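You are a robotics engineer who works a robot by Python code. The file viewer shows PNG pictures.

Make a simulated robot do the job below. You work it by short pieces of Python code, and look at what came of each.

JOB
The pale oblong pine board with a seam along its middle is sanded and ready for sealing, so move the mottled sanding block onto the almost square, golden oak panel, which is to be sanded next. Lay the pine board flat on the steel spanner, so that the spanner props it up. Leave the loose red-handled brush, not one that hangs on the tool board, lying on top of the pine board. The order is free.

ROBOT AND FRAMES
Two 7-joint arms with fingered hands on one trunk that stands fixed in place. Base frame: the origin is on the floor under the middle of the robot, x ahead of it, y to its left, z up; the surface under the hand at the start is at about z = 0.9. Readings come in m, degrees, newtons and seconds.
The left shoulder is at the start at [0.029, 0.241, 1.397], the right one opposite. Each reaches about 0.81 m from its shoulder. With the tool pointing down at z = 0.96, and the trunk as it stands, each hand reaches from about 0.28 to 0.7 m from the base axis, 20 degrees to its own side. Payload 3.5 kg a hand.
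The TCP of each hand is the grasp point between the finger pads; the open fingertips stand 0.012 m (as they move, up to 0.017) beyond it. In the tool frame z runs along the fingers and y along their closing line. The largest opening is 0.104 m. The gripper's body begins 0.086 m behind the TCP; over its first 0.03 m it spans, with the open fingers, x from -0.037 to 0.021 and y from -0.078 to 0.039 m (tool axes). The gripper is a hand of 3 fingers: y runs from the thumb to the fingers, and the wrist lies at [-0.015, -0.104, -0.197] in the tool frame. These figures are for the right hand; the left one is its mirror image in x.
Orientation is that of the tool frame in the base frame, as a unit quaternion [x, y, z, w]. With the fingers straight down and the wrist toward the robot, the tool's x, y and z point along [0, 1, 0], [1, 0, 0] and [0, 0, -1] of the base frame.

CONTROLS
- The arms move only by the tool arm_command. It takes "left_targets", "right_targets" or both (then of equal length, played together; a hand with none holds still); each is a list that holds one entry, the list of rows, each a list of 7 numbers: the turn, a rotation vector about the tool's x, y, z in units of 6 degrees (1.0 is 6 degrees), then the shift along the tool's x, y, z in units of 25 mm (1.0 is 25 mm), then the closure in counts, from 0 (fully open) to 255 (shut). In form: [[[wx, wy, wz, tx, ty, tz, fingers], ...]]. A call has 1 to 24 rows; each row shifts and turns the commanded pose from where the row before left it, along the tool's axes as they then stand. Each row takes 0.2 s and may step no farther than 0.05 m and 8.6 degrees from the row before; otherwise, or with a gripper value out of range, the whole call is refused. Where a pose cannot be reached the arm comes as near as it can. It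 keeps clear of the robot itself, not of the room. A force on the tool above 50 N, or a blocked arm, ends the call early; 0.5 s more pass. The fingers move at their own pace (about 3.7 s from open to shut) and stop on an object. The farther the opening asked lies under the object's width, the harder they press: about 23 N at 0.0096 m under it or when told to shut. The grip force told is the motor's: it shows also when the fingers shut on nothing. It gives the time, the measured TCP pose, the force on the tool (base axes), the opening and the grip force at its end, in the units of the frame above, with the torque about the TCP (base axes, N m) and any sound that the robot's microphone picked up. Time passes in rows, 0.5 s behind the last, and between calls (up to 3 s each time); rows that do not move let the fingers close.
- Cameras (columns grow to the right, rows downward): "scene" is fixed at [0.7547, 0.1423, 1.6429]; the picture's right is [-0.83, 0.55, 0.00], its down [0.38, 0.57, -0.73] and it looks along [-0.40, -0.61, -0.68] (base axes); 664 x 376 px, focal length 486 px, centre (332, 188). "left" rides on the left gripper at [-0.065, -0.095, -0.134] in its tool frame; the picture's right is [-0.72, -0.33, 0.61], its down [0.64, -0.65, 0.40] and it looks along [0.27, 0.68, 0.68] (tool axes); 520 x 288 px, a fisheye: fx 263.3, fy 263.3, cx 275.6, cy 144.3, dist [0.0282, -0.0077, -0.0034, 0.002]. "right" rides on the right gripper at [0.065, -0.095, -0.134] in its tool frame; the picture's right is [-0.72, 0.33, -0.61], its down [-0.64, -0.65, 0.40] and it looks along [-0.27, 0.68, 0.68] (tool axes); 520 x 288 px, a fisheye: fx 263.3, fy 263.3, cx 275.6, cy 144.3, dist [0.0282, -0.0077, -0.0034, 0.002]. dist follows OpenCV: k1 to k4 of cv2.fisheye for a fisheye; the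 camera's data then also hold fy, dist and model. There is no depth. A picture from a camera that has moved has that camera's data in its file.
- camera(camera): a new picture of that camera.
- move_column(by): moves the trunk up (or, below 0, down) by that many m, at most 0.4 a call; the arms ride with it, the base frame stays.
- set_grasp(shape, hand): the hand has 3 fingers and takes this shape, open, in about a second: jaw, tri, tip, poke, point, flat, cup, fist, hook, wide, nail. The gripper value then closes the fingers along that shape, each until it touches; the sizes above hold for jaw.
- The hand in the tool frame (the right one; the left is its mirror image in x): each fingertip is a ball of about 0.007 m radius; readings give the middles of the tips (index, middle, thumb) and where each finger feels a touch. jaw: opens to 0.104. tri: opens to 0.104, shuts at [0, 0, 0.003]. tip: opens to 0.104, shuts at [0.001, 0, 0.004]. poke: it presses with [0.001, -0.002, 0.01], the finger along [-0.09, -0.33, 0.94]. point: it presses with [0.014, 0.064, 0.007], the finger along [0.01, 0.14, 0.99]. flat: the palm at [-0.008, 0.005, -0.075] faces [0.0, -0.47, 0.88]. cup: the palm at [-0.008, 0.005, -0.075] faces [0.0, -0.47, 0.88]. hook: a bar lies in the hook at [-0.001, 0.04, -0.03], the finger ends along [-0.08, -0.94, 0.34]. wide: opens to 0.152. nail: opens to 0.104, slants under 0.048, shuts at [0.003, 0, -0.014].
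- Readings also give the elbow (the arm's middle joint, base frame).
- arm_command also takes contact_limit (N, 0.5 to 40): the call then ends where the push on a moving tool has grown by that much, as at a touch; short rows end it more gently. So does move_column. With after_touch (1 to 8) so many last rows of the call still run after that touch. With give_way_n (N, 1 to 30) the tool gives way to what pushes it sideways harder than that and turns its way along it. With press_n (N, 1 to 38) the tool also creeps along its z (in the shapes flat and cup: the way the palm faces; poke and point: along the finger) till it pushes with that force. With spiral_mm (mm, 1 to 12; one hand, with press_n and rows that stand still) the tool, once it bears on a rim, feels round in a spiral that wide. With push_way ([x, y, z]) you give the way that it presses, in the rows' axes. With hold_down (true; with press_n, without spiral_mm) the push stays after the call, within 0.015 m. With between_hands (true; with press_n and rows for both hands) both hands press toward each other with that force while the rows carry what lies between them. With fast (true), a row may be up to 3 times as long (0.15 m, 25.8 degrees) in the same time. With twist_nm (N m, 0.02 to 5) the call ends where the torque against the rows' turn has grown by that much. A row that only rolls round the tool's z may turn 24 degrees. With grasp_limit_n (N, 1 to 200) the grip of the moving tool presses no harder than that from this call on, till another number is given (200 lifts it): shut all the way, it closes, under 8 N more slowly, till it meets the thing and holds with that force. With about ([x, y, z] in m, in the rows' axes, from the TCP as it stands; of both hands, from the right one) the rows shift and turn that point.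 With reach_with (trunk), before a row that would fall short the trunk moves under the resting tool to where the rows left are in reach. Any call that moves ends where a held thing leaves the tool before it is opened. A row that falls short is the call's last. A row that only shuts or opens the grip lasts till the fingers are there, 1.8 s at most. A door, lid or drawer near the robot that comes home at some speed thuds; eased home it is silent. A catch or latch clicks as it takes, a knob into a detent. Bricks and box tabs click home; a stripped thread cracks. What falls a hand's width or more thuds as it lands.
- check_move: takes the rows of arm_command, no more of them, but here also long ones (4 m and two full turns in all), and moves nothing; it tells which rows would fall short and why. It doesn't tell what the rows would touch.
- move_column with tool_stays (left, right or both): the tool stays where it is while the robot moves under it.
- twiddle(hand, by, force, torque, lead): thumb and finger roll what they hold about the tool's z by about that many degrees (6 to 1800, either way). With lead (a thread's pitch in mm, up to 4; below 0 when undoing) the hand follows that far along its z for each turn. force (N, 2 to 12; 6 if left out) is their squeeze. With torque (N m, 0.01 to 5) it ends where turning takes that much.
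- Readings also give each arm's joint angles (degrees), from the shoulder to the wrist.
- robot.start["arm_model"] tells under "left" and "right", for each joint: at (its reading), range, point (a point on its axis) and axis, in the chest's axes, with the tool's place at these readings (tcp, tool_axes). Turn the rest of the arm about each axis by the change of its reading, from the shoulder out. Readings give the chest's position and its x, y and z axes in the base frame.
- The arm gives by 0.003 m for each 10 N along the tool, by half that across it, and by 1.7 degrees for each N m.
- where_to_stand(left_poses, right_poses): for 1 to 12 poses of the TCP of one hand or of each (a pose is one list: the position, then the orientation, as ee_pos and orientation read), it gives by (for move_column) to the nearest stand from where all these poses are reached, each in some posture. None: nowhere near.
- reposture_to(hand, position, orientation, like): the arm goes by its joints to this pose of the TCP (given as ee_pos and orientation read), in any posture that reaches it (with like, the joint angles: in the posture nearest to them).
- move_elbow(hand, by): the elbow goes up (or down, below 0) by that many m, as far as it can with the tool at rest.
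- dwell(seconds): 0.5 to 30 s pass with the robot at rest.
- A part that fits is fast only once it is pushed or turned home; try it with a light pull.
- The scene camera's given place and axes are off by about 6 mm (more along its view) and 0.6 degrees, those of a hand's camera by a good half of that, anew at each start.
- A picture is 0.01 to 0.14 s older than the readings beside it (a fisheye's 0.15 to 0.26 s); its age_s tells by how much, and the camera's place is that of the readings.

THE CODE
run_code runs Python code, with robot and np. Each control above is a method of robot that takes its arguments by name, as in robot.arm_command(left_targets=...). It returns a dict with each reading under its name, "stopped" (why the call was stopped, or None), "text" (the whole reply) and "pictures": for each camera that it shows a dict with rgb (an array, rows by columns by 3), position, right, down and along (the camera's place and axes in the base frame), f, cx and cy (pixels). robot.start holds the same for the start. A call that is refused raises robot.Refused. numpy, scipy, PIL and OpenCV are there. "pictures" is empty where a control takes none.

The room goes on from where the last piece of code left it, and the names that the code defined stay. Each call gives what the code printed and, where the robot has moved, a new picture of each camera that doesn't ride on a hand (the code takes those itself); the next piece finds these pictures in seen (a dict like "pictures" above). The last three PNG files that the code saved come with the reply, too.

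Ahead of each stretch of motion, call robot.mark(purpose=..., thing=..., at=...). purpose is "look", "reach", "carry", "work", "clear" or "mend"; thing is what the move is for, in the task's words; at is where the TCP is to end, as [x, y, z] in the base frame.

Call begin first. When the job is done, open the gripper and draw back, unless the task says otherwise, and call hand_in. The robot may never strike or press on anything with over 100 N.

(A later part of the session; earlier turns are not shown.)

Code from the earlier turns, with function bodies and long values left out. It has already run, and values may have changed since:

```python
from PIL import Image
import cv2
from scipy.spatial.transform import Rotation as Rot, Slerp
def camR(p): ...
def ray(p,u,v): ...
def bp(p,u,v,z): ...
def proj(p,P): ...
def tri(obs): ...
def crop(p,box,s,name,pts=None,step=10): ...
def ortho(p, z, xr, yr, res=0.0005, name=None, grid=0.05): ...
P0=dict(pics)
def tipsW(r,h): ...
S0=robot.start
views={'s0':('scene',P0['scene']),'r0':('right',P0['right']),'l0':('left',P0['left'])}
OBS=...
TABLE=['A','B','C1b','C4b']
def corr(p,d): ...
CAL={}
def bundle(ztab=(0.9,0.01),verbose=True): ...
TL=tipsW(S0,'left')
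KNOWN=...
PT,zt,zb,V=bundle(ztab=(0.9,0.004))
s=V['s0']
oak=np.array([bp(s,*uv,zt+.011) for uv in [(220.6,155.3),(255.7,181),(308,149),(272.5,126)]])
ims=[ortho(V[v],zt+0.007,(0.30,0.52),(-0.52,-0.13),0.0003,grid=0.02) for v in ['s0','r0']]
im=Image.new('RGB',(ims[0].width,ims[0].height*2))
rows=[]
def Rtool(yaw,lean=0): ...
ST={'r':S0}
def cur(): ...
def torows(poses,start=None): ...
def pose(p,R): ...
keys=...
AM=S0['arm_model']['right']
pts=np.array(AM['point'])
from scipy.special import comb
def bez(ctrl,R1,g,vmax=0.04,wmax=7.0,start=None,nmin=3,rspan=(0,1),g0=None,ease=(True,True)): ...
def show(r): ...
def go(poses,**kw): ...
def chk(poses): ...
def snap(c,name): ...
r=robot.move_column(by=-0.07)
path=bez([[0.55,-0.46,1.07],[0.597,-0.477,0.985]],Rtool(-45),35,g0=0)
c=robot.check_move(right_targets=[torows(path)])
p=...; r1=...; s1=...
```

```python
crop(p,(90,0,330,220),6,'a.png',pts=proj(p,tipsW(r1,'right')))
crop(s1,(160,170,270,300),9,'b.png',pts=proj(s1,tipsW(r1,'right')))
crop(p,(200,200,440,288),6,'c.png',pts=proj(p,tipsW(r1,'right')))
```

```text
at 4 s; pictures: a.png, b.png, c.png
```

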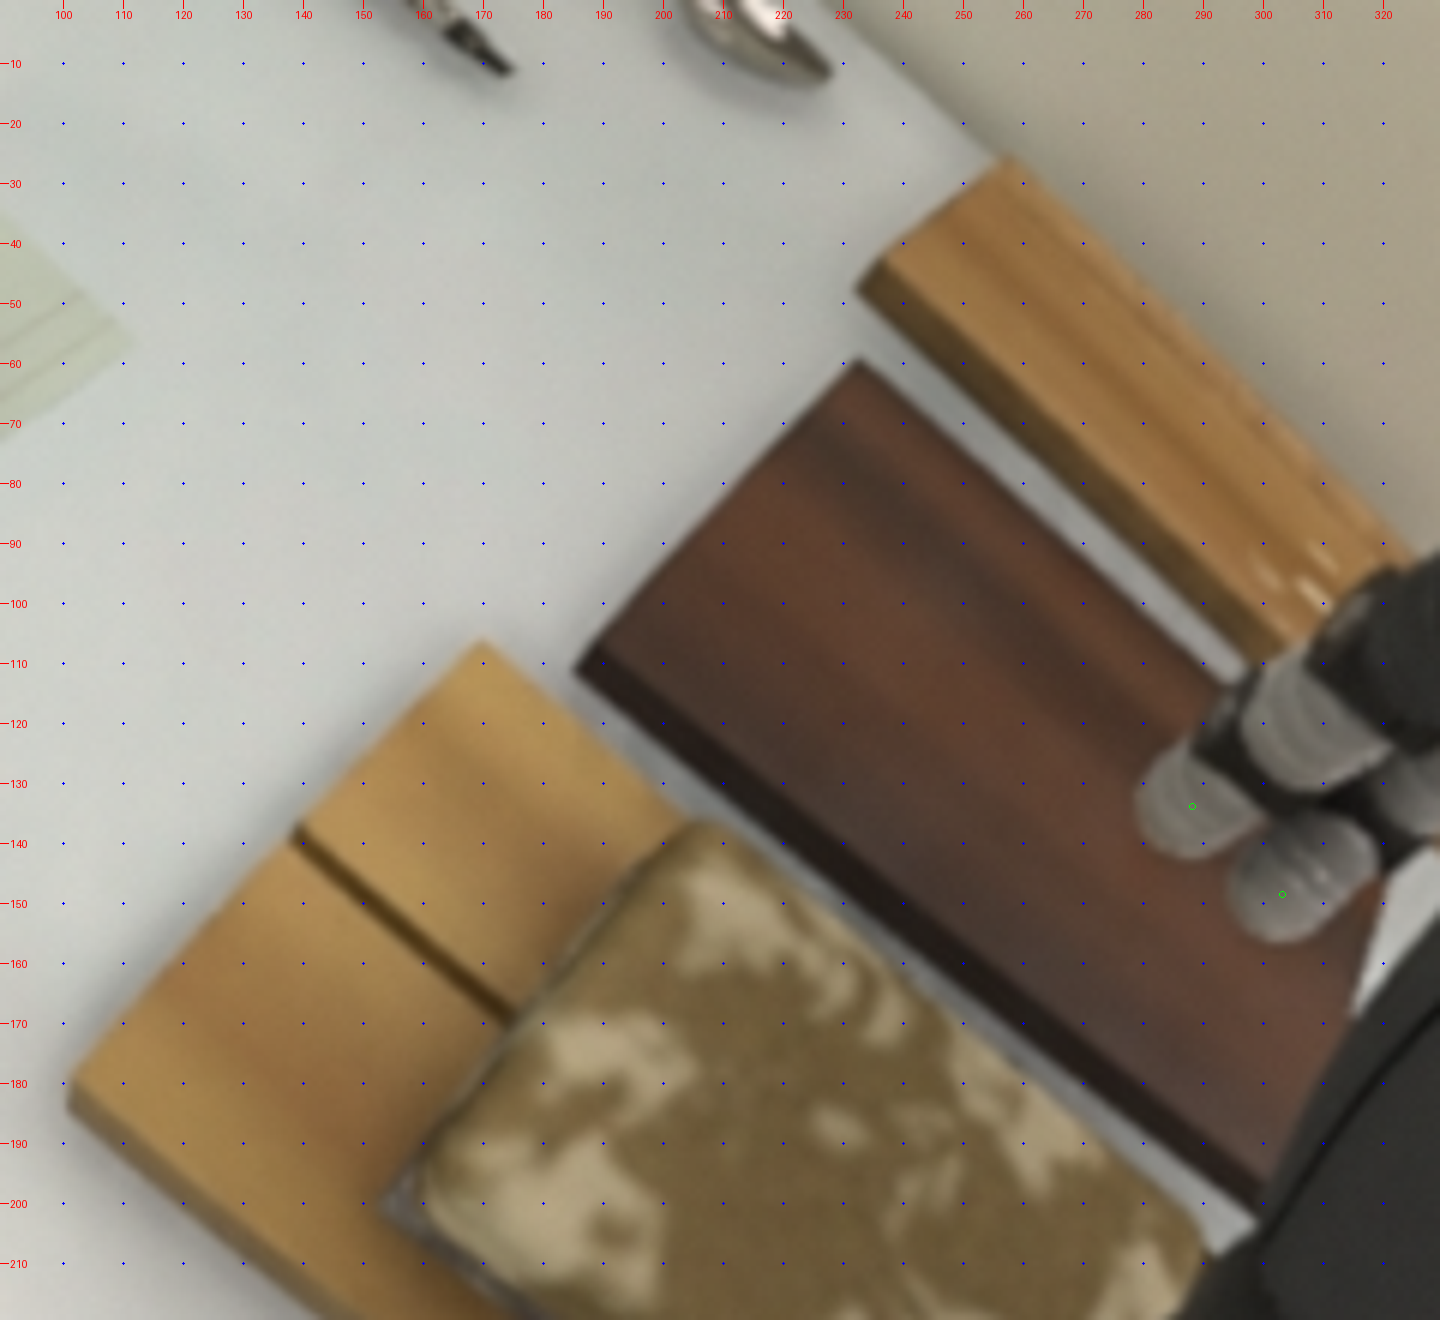

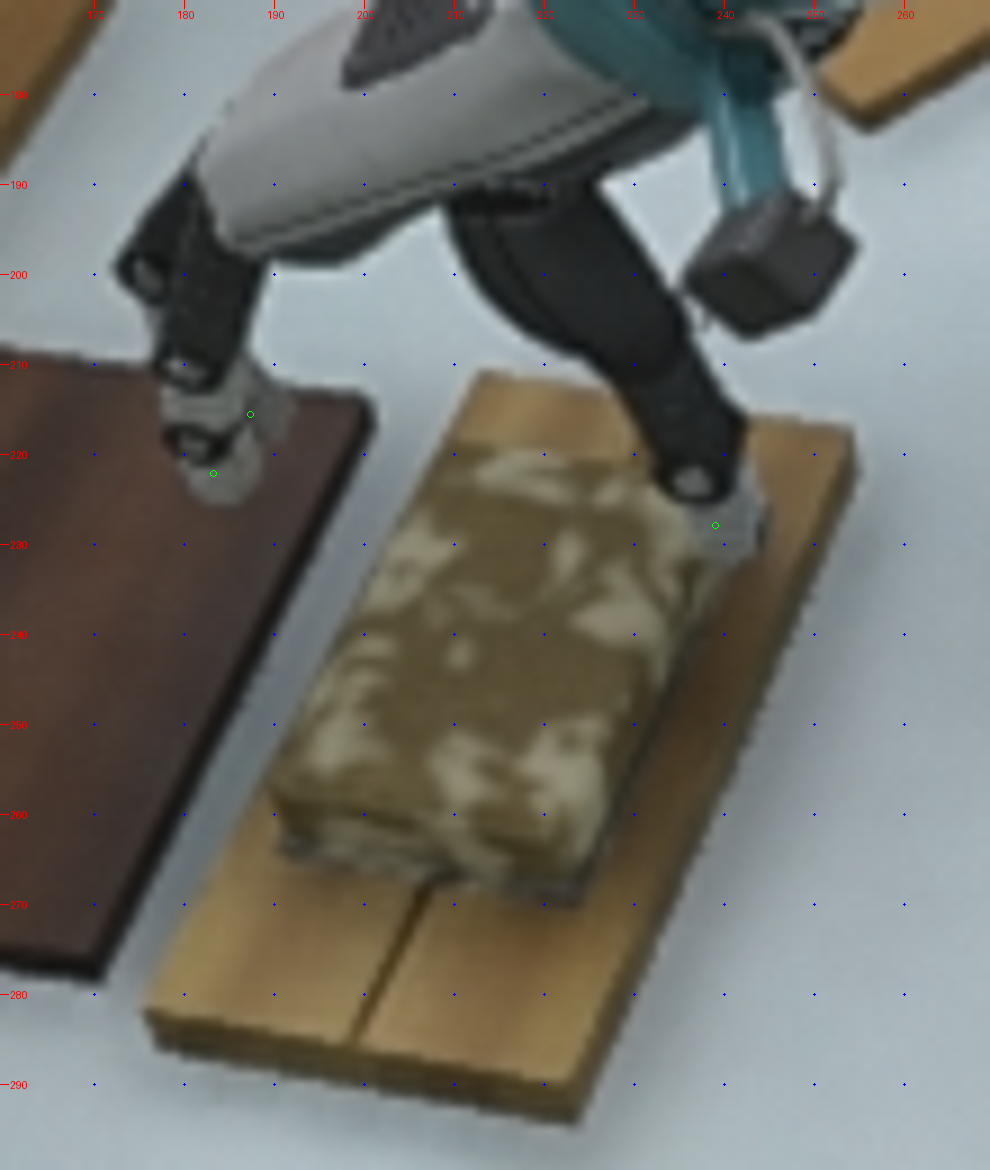

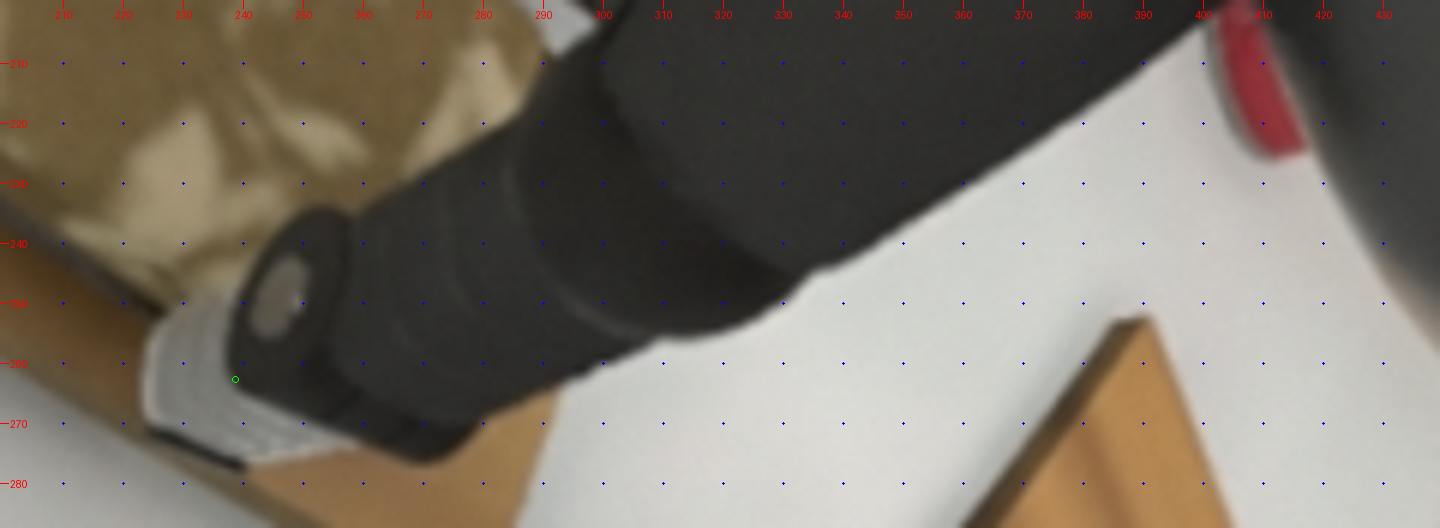

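```python
for n,uv in {'B':(112.3,56.5),'C1t':(101.2,179.3),'C1b':(100.3,184.5),'C2t':(170,105.3),'S1':(138.7,138),'K1':(152.2,200.8),'sd':(174.7,11.8),'oak1':(391,252)}.items(): OBS[n]['r1']=uv
OBS.update({'D1b':{'s0':(170.7,278.8),'r1':(184.7,111)},'D2t':{'s0':(118.7,268.3),'r1':(232.5,58.8)},'kspot':{'s0':(210.5,242),'r1':(229,187.2)}})
TABLE.append('D1b')
T1=tipsW(r1,'right')
KNOWN+=[('r1',T1[0],(287.8,133.7),1.0),('r1',T1[1],(302.8,147.7),1.0),('s1',T1[0],(184,222),0.8),('s1',T1[1],(188.3,215.5),1.0),('s1',T1[2],(240,228),1.0)]
PT,zt,zb,V=bundle(ztab=(0.9,0.004))
s=V['s0']
Bd=np.array([bp(s,*uv,zb) for uv in [(223.0,289.4),(175.3,281.5),(212.5,210.3),(254.2,217.2)]]);print('board',Bd,Bd.mean(0))
K=np.array([bp(s,*uv,zb) for uv in [(224,270.3),(190.5,264.8),(242,229.5)]]);print('block',K,(K[1]+K[2])/2)
print('dark bottom',[bp(s,*uv,zt) for uv in [(170.7,278.8),(201.3,216.7)]],bp(V['r1'],299,203.3,zt))
oak=np.array([bp(s,*uv,zt+.011) for uv in [(220.6,155.3),(255.7,181),(308,149),(272.5,126)]]);print('oak',oak,oak.mean(0))
```

```text
cost 14.966822010846045 zt 0.9007448513112969 0.0013187181197603568 zb 0.915996072090712
scene [ 6.2374 -1.7663  3.7572] [-0.3557  0.1335 -0.0395]
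right [-3.4908  5.2517  5.3884] [-0.1756 -0.0444  0.0295]
left [ 1.07   -0.2538 -5.1756] [-0.0491  0.2091  0.2045]
A [ 0.4901 -0.1317  0.9006] [1.2 1.1 1.4] {'s0': [0.0, -0.3], 'r0': [0.1, -0.3], 'l0': [-0.1, 0.1]}
B [ 0.7583 -0.3939  0.9007] [1.2 1.1 1.4] {'s0': [0.2, 0.1], 'r0': [0.5, 0.6], 'l0': [0.1, -0.1], 'r1': [-0.2, -0.2]}
ring [ 0.4708 -0.3893  0.9072] [1.  1.2 1.9] {'s0': [-0.1, -0.2], 'r0': [0.3, -0.2], 'l0': [0.0, 0.7]}
hole [ 0.3666 -0.3241  0.9147] [1.1 1.1 1.8] {'s0': [-0.2, -0.1], 'r0': [-0.1, -0.0]}
C1b [ 0.6316 -0.3819  0.9008] [0.8 0.9 1.4] {'s0': [-0.0, 0.2], 'r0': [0.0, 0.0], 'l0': [-0.1, 0.1], 'r1': [0.1, 0.0]}
C1t [ 0.6311 -0.3818  0.9161] [0.8 0.9 1.4] {'s0': [-0.4, 0.2], 'r0': [-0.2, 0.3], 'l0': [-0.2, 0.1], 'r1': [0.1, 0.1]}
C2t [ 0.6955 -0.4455  0.9161] [1.  1.1 1.4] {'s0': [-0.4, -0.1], 'r0': [-0.0, 0.0], 'r1': [-0.1, 0.2]}
C4t [ 0.5033 -0.5089  0.9158] [1.3 1.6 1.4] {'s0': [0.4, -0.2], 'r0': [0.4, -0.4]}
C4b [ 0.5043 -0.5085  0.9007] [1.1 1.4 1.4] {'s0': [0.1, 0.0], 'r0': [0.1, -0.0]}
S1 [ 0.6635 -0.4143  0.9161] [0.9 1.  1.4] {'s0': [-0.2, -0.1], 'r0': [0.1, 0.2], 'l0': [-0.1, 0.4], 'r1': [-0.0, 0.0]}
S2 [ 0.5358 -0.5413  0.9159] [1.2 1.5 1.4] {'s0': [0.2, -0.3], 'r0': [0.1, -0.3]}
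sd [ 0.8403 -0.4658  0.9065] [1.6 1.5 1.9] {'s0': [-0.2, -0.3], 'r0': [-0.3, 0.3], 'r1': [-0.2, -0.1]}
oak1 [ 0.4781 -0.7362  0.9096] [1.  2.2 1.9] {'s0': [-0.2, 0.1], 'r0': [-0.5, 0.1], 'r1': [0.3, -0.0]}
spoon [ 0.938  -0.4299  0.9034] [1.8 2.2 2.8] {'s0': [0.0, 0.0], 'r0': [0.1, 0.0]}
rag [ 0.6296 -0.2235  0.9017] [1.3 1.1 1.8] {'s0': [0.1, 0.0], 'r0': [0.1, 0.1], 'l0': [-0.1, 0.1]}
spot [ 0.4008 -0.2654  0.9116] [1.  1.  1.7] {'s0': [-0.0, 0.1], 'r0': [-0.0, -0.1], 'l0': [0.2, -0.0]}
j1 [ 0.3447 -0.4863  0.9048] [1.1 1.6 2.4] {'s0': [-0.1, -0.1], 'r0': [-0.1, -0.0]}
j2 [ 0.3315 -0.475   0.9055] [1.1 1.6 2.4] {'s0': [-0.1, -0.1], 'r0': [-0.1, -0.0]}
K1 [ 0.612  -0.4181  0.9174] [0.8 1.  1.8] {'s0': [-0.1, 0.2], 'r0': [-0.4, -0.2], 'l0': [0.2, -0.4], 'r1': [0.1, 0.0]}
K4 [ 0.5404 -0.4893  0.9173] [1.2 1.4 2. ] {'s0': [0.2, 0.5], 'r0': [0.0, 0.1], 'l0': [0.2, -0.5]}
D1b [ 0.6995 -0.4667  0.9009] [1.  1.2 1.4] {'s0': [-0.2, 0.6], 'r1': [0.1, 0.2]}
D2t [ 0.7716 -0.5338  0.9122] [1.4 1.8 2.1] {'s0': [0.1, 0.2], 'r1': [0.1, -0.0]}
kspot [ 0.6102 -0.4709  0.9439] [0.9 2.3 3.4] {'s0': [0.3, 0.2], 'r1': [0.1, -0.1]}
s0 [0.7 0.7]
s0 [ 0.6 -0.2]
s0 [0.9 0.2]
r0 [-2.1  0.9]
r0 [-1.6 -0.7]
r0 [-0.3  0.5]
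s0 [-1.4 -1.2]
s0 [-0.1 -1.4]
l0 [ 1.3 -0.8]
l0 [ 0.2 -1.3]
l0 [-1.4 -1.9]
r1 [-0.2 -0.5]
r1 [-0.2  0.1]
s1 [ 0.5 -0.2]
s1 [ 0.3 -0.3]
s1 [ 0.  -0.5]
board [[ 0.6303 -0.3819  0.916 ]
 [ 0.6949 -0.4449  0.916 ]
 [ 0.5673 -0.5735  0.916 ]
 [ 0.5043 -0.5086  0.916 ]] [ 0.5992 -0.4772  0.916 ]
block [[ 0.6114 -0.4195  0.916 ]
 [ 0.658  -0.4654  0.916 ]
 [ 0.5398 -0.492   0.916 ]] [ 0.5989 -0.4787  0.916 ]
dark bottom [array([ 0.6988, -0.4677,  0.9007]), array([ 0.5905, -0.5842,  0.9007])] [ 0.5903 -0.582   0.9007]
oak [[ 0.4784 -0.7337  0.9117]
 [ 0.4503 -0.6088  0.9117]
 [ 0.295  -0.6409  0.9117]
 [ 0.3217 -0.7684  0.9117]] [ 0.3863 -0.6879  0.9117]
at 4 s; pictures: none, as the robot has not moved
```

```python
robot.mark(purpose='reach',thing='mottled sanding block',at=[0.5995,-0.4775,0.933])
G=np.array([0.5995,-0.4775,0.933]);RG=Rtool(-44.8)
path=bez([G],RG,35,vmax=0.016)+[(G,RG,35),(G,RG,130)]
r2=go(path,grasp_limit_n=14)
p=snap('right','r2'); crop(p,(0,0,520,288),2,'a.png',step=40)
```

```text
t 6.7 stop None pos [0.5999, -0.4773, 0.9302] yaw -45.2 z [-0.0045  0.0003 -1.    ] F [0.3, -0.1, 0.4] T [0.01, 0.0, -0.03] w 0.0604 gf 13.3 tips [[0.0062, 0.0371, 0.0037], [-0.0113, 0.0377, 0.0031], [-0.0003, -0.0376, 0.0031]]
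    ['right_mean force: [0.14, 0.07, 0.19]', 'right_touch: [[0.0063, 0.0324, 0.0034], [-0.0115, 0.0331, 0.0042], [-0.0003, -0.0323, 0.0031]]', 'right_joint angles: [45.8, 30.9, -23.2, 53.0, 10.7, -64.2, 49.3]', 'right_elbow: [0.2376, -0.3867, 1.151]', "right joints allow a turn about the tool's z of: [30.0, -60.0]"]
at 7 s; pictures: scene, a.png
```

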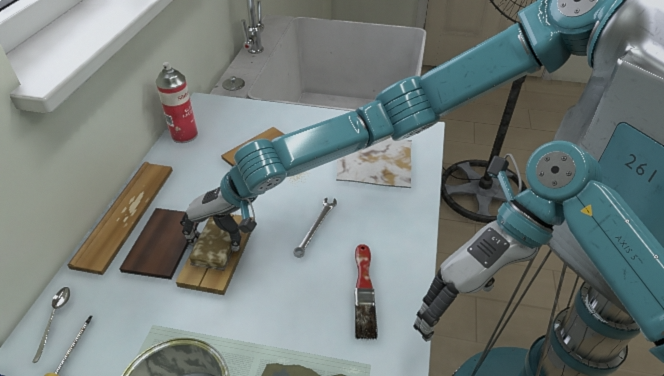

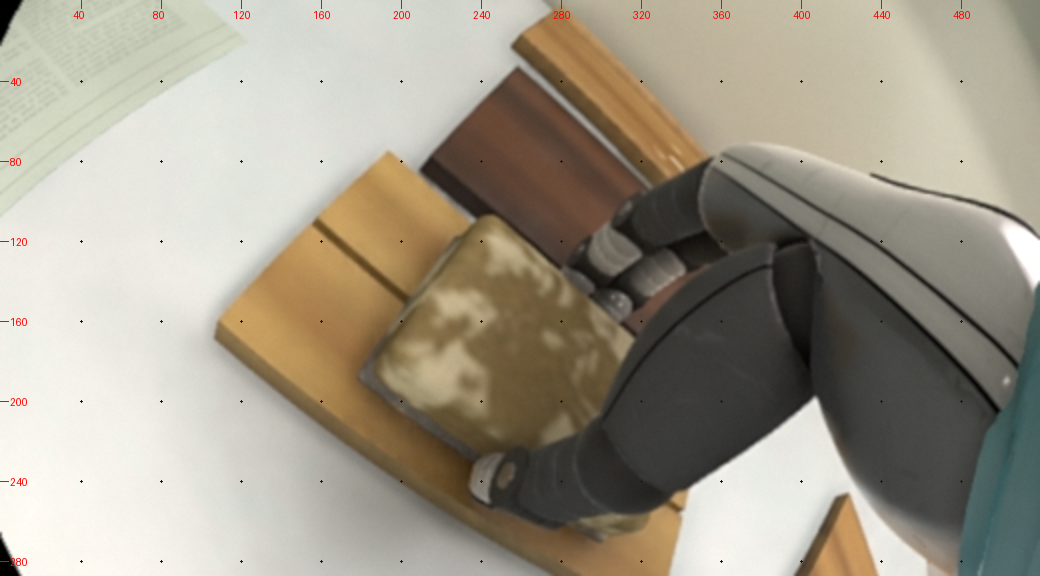

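```python
import re,ast
def cmdoff():
    t=robot.check_move(right_targets=[[[0,0,0,0,0,0,0]]])['text']
    tp=np.array(ast.literal_eval(re.search(r'\(base frame\): (\[\[.*\]\])',t).group(1)))
    return (tp-tipsW(ST['r'],'right')).mean(0)
print(cmdoff())
robot.mark(purpose='carry',thing='mottled sanding block',at=[0.386,-0.688,0.925])
RO=Rtool(-55)
path=bez([[0.60,-0.477,1.0],[0.56,-0.515,0.99],[0.425,-0.65,0.99],[0.386,-0.688,0.99],[0.386,-0.688,0.935]],RO,130,vmax=0.034,rspan=(0.12,0.88))
c=robot.check_move(right_targets=[torows(path)]); print(c['text'],len(path))
if c['text'].startswith('every row'):
    r3=go(path)
    p=snap('right','r3'); crop(p,(0,0,520,288),2,'a.png',step=40,pts=proj(p,oak))
    if r3['stopped'] is None and r3['right_grip_width']>0.055:
        q,R=cur()
        r4=go([(q-[0,0,0.003*i],R,130) for i in range(1,7)],contact_limit=3)
```

```text
[-0.001   0.0004  0.0005]
every row is in reach
right fingertips at the last pose, as now bent (base frame): [[0.412, -0.715, 0.931], [0.399, -0.726, 0.931], [0.364, -0.657, 0.932]] 13
t 9.7 stop None pos [0.3859, -0.6891, 0.9341] yaw -54.7 z [ 0.0088 -0.0014 -1.    ] F [0.4, 0.4, -0.2] T [0.0, 0.03, 0.01] w 0.0603 gf 14.3 tips [[0.0062, 0.0371, 0.0037], [-0.0113, 0.0377, 0.0031], [-0.0003, -0.0376, 0.0031]]
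    ['right_touch: [[0.0055, 0.0332, 0.0044], [-0.0116, 0.0334, 0.0042], [0.0001, -0.0329, 0.0024]]', 'right_joint angles: [-0.3, 58.9, 7.7, 72.9, 33.8, -55.5, 45.4]', 'right_elbow: [0.06, -0.4998, 1.1756]', "right joints allow a turn about the tool's z of: [80.0, -60.0]"]
t 11.1 stop stopped in row 5 (right hand): the force on the tool changed by as much as was asked; the commanded pose now lies on the row's line, as far along as the tool got pos [0.3865, -0.6882, 0.9265] yaw -54.7 z [ 0.0082  0.0005 -1.    ] F [0.5, -0.4, 0.3] T [0.02, 0.01, 0.0] w 0.0603 gf 14.4 tips [[0.0062, 0.0371, 0.0037], [-0.0109, 0.037, 0.0038], [0.0002, -0.038, 0.0031]]
    ['right_touch: [[0.0059, 0.0325, 0.0035], [-0.011, 0.034, 0.0039], [-0.0004, -0.0329, 0.0028]]', 'right_joint angles: [0.6, 58.1, 6.9, 71.6, 33.2, -54.6, 45.0]', 'right_elbow: [0.0606, -0.4967, 1.1689]', "right joints allow a turn about the tool's z of: [70.0, -60.0]", "stopped in row 5 (right hand): the force on the tool changed by as much as was asked; the commanded pose now lies on the row's line, as far along as the tool got"]
at 11 s; pictures: scene, a.png
```

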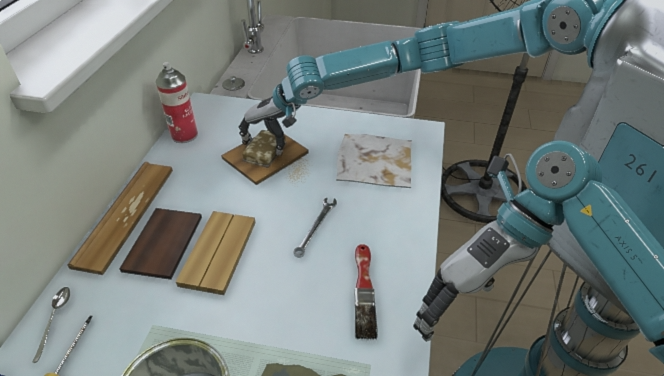

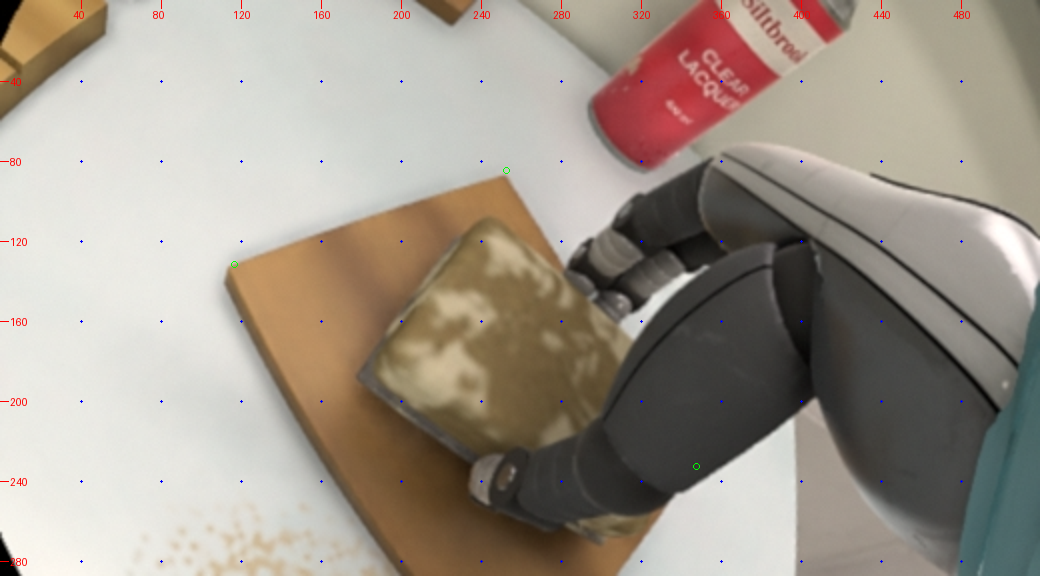

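```python
q,R=cur()
robot.mark(purpose='clear',thing='mottled sanding block',at=[float(a) for a in q])
r5=go([(q,R,50)])
robot.mark(purpose='reach',thing='pine board',at=[0.5995,-0.4772,0.9135])
RB=Rtool(-45)
path=bez([[q[0],q[1],1.01],[q[0]+.005,q[1]+.005,1.0],[0.56,-0.515,0.99],[0.5995,-0.4772,0.985],[0.5995,-0.4772,0.942]],RB,16,vmax=0.038,rspan=(0.15,0.9))
c=robot.check_move(right_targets=[torows(path)]); print(c['text'],len(path)); print(np.array([a[0] for a in path]))
if c['text'].startswith('every row') and r5['right_grip_width']>0.075:
    r6=go(path)
    p=snap('right','r6'); s6=snap('scene','s6')
    crop(p,(90,40,370,288),5,'a.png',pts=np.r_[proj(p,np.array(list(PT.values()))),proj(p,tipsW(r6,'right'))])
    crop(s6,(160,120,320,300),6,'b.png',pts=proj(s6,tipsW(r6,'right')))
    print(cmdoff())
```

```text
t 12.3 stop None pos [0.3865, -0.6883, 0.9261] yaw -54.8 z [ 0.0088 -0.0014 -1.    ] F [-0.3, 1.1, -0.1] T [0.0, -0.01, 0.01] w 0.0843 gf 0.0 tips [[0.0061, 0.0483, 0.0043], [-0.0114, 0.0487, 0.0036], [0.0001, -0.0497, 0.0026]]
    ['right_mean force: [-0.06, -0.01, 0.15]', 'right_joint angles: [0.6, 58.1, 6.9, 71.6, 33.1, -54.6, 45.1]', 'right_elbow: [0.0606, -0.4967, 1.1689]', "right joints allow a turn about the tool's z of: [70.0, -60.0]"]
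every row is in reach
right fingertips at the last pose, as now bent (base frame): [[0.638, -0.508, 0.939], [0.626, -0.52, 0.939], [0.563, -0.442, 0.94]] 12
[[ 0.3866 -0.6882  0.9369]
 [ 0.3886 -0.6861  0.9609]
 [ 0.4072 -0.6676  0.9856]
 [ 0.4335 -0.6414  0.992 ]
 [ 0.4602 -0.6148  0.9929]
 [ 0.4869 -0.5883  0.9916]
 [ 0.5136 -0.5618  0.9889]
 [ 0.5403 -0.5354  0.9847]
 [ 0.5667 -0.5094  0.978 ]
 [ 0.5887 -0.4877  0.9668]
 [ 0.5985 -0.4781  0.9513]
 [ 0.5995 -0.4772  0.942 ]]
t 15.2 stop None pos [0.5994, -0.4763, 0.9425] yaw -45.0 z [ 0.  0. -1.] F [-0.4, -0.6, 0.1] T [0.03, 0.0, -0.01] w 0.0954 gf 0.3 tips [[0.0058, 0.0563, 0.0038], [-0.011, 0.0558, 0.0043], [0.0002, -0.0568, 0.0014]]
    ['right_joint angles: [45.8, 31.6, -22.7, 55.3, 11.3, -66.1, 48.7]', 'right_elbow: [0.2377, -0.3884, 1.152]', "right joints allow a turn about the tool's z of: [30.0, -60.0]"]
[-0.0003 -0.0012  0.0003]
at 15 s; pictures: scene, a.png, b.png
```

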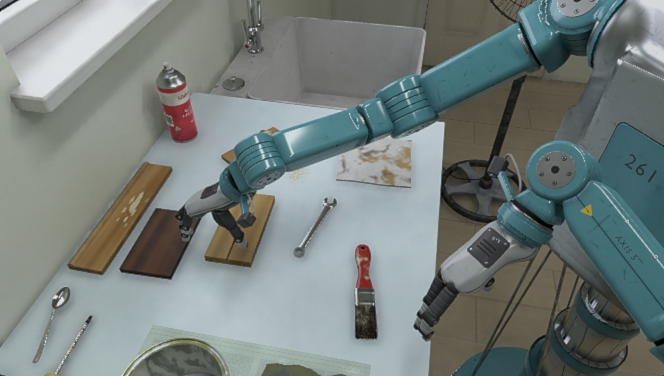

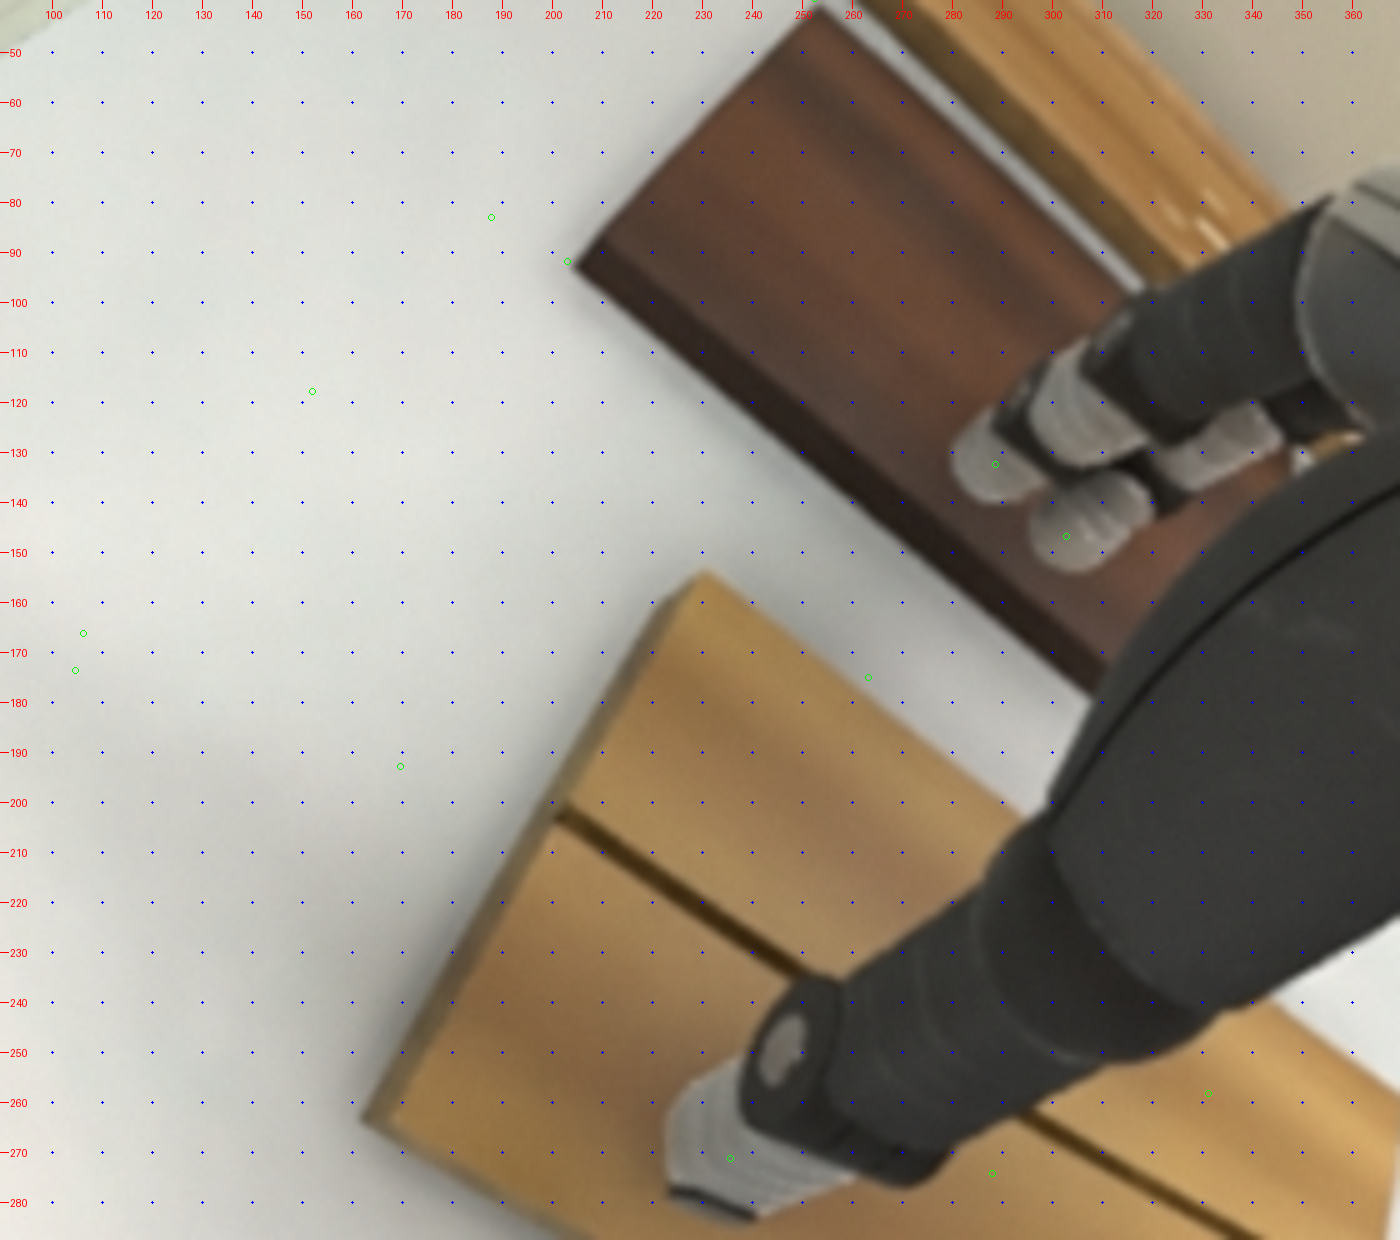

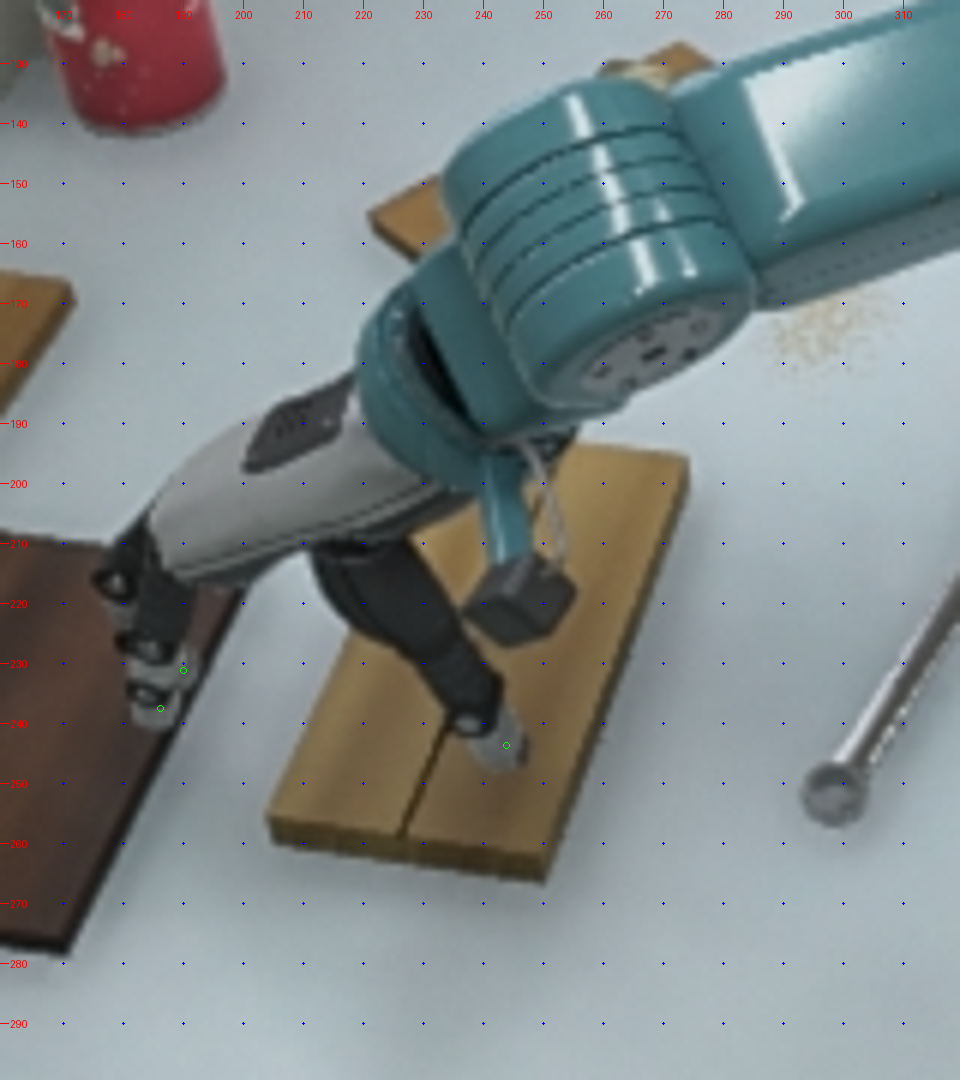

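```python
p=snap('right','r7'); s7=snap('scene','s7'); l7=snap('left','l7')
print(robot.camera(camera='scene')['text'][:100])
Bd=np.array([bp(s7,*uv,zb) for uv in [(250,261.7),(203.6,255.3),(274,195.5)]]);print('board',Bd,(Bd[1]+Bd[2])/2)
print([bp(p,*uv,zb) for uv in [(166.3,263),(230.7,152.7),(201,202),(339,288),(370,260)]])
d=np.abs(s7['rgb'].astype(int)-P0['scene']['rgb'].astype(int)).astype(np.uint8)
d2=np.abs(s7['rgb'].astype(int)-s6['rgb'].astype(int)).astype(np.uint8)
Image.fromarray(np.vstack([d,d2])).resize((996,1128)).save('a.png')
crop(p,(0,0,520,288),3,'b.png',step=20)
crop(l7,(0,0,520,288),2,'c.png',step=40)
```

```text
taken
board [[ 0.5626 -0.411   0.916 ]
 [ 0.6289 -0.473   0.916 ]
 [ 0.4403 -0.5421  0.916 ]] [ 0.5346 -0.5075  0.916 ]
[array([ 0.5717, -0.4073,  0.916 ]), array([ 0.6369, -0.4702,  0.916 ]), array([ 0.6041, -0.4384,  0.916 ]), array([ 0.5081, -0.5396,  0.916 ]), array([ 0.5131, -0.5981,  0.916 ])]
at 15 s; pictures: a.png, b.png, c.png
```

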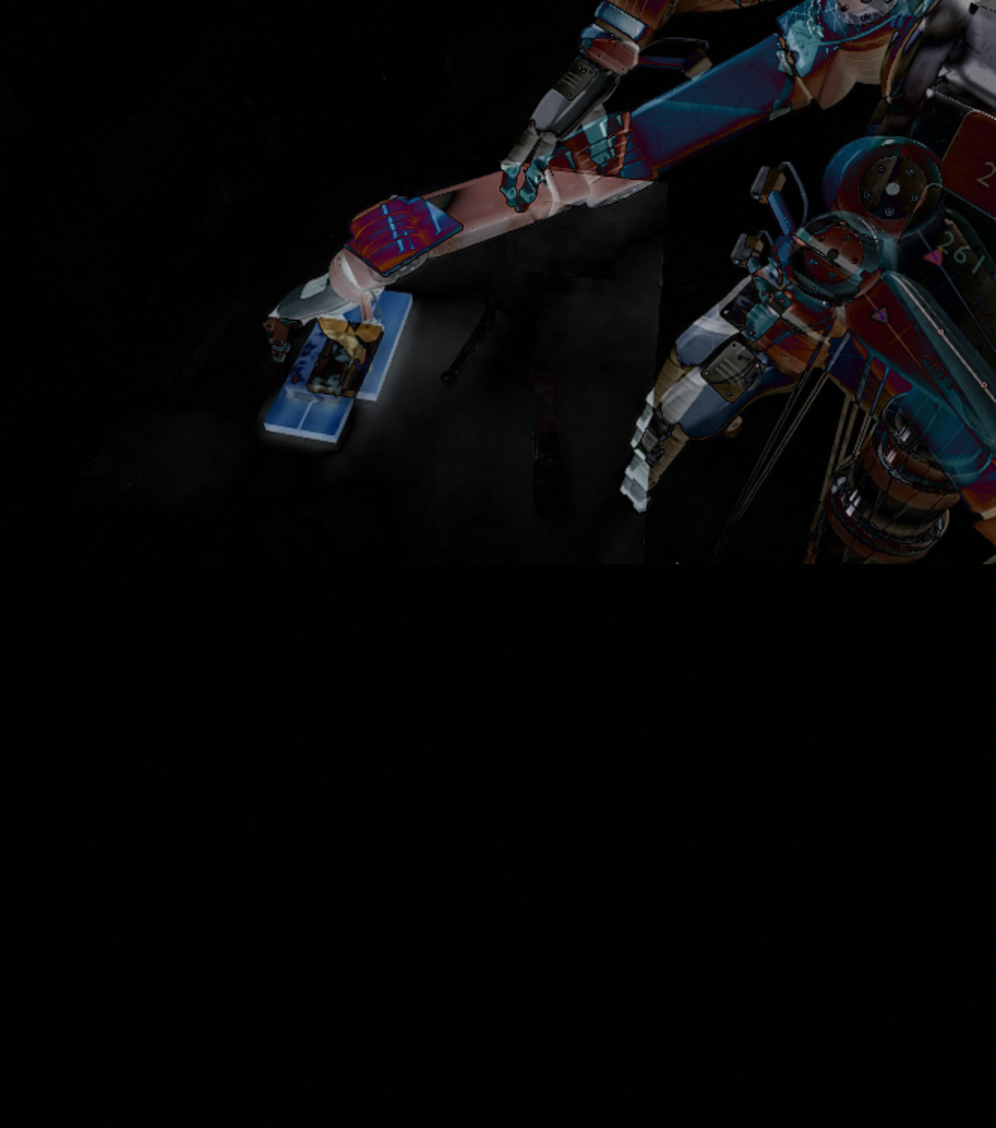

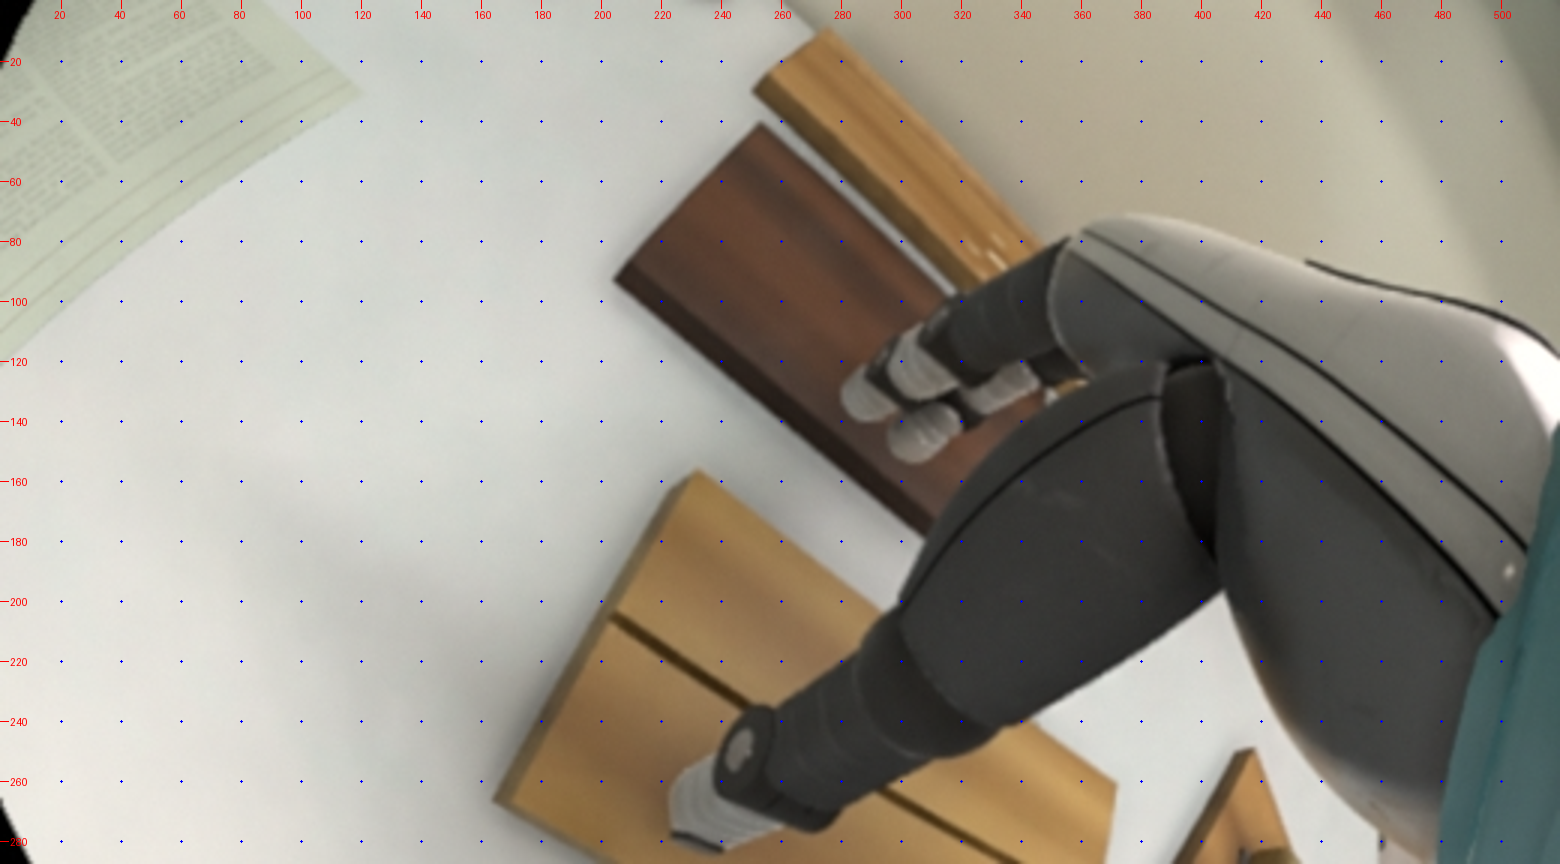

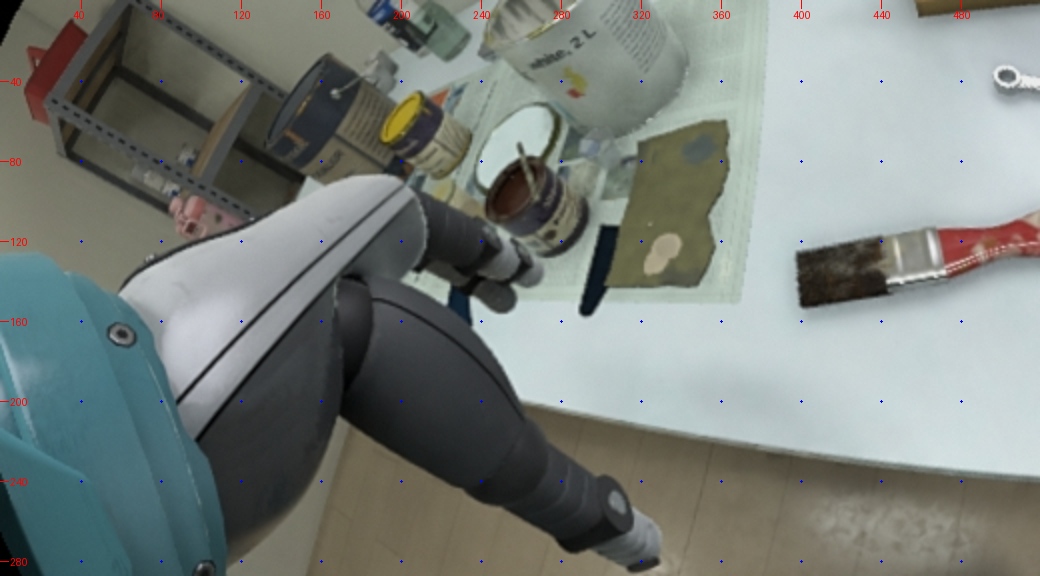

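```python
print([views[k][1]['age_s'] for k in ['r6','s6','r7','s7']])
s8=snap('scene','s8'); dd=np.abs(cv2.GaussianBlur(s8['rgb'],(3,3),0).astype(int)-cv2.GaussianBlur(s7['rgb'],(3,3),0).astype(int))[185:275,195:285]; print(dd.max())
if dd.max()<25:
    robot.mark(purpose='reach',thing='pine board',at=[0.5348,-0.5075,0.9135])
    RB=Rtool(-43)
    r9=go(bez([[0.56,-0.496,0.944],[0.5348,-0.5075,0.938]],RB,0,vmax=0.025))
    p=snap('right','r9'); s9=snap('scene','s9')
    B4=np.r_[Bd,[Bd[1]+Bd[2]-Bd[0]]]
    crop(p,(90,40,370,288),5,'a.png',pts=np.r_[proj(p,B4),proj(p,PT['D1b']),proj(p,tipsW(r9,'right'))])
    crop(s9,(170,140,320,290),6,'b.png',pts=np.r_[proj(s9,B4),proj(s9,tipsW(r9,'right'))])
    print(cmdoff())
```

```text
[0.158, 0.129, 0.171, 0.129]
2
t 16.7 stop None pos [0.5355, -0.5082, 0.9396] yaw -43.2 z [-0.0034  0.0029 -1.    ] F [0.0, 1.0, 0.0] T [-0.02, 0.01, 0.02] w 0.1005 gf 0.1 tips [[0.0061, 0.0565, 0.003], [-0.0116, 0.0591, 0.0043], [-0.0003, -0.0596, 0.0012]]
    ['right_joint angles: [31.0, 42.7, -18.5, 73.9, 18.8, -68.5, 49.6]', 'right_elbow: [0.1689, -0.4374, 1.1375]', "right joints allow a turn about the tool's z of: [70.0, -80.0]"]
[-0.0011  0.0001 -0.001 ]
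at 17 s; pictures: scene, a.png, b.png
```

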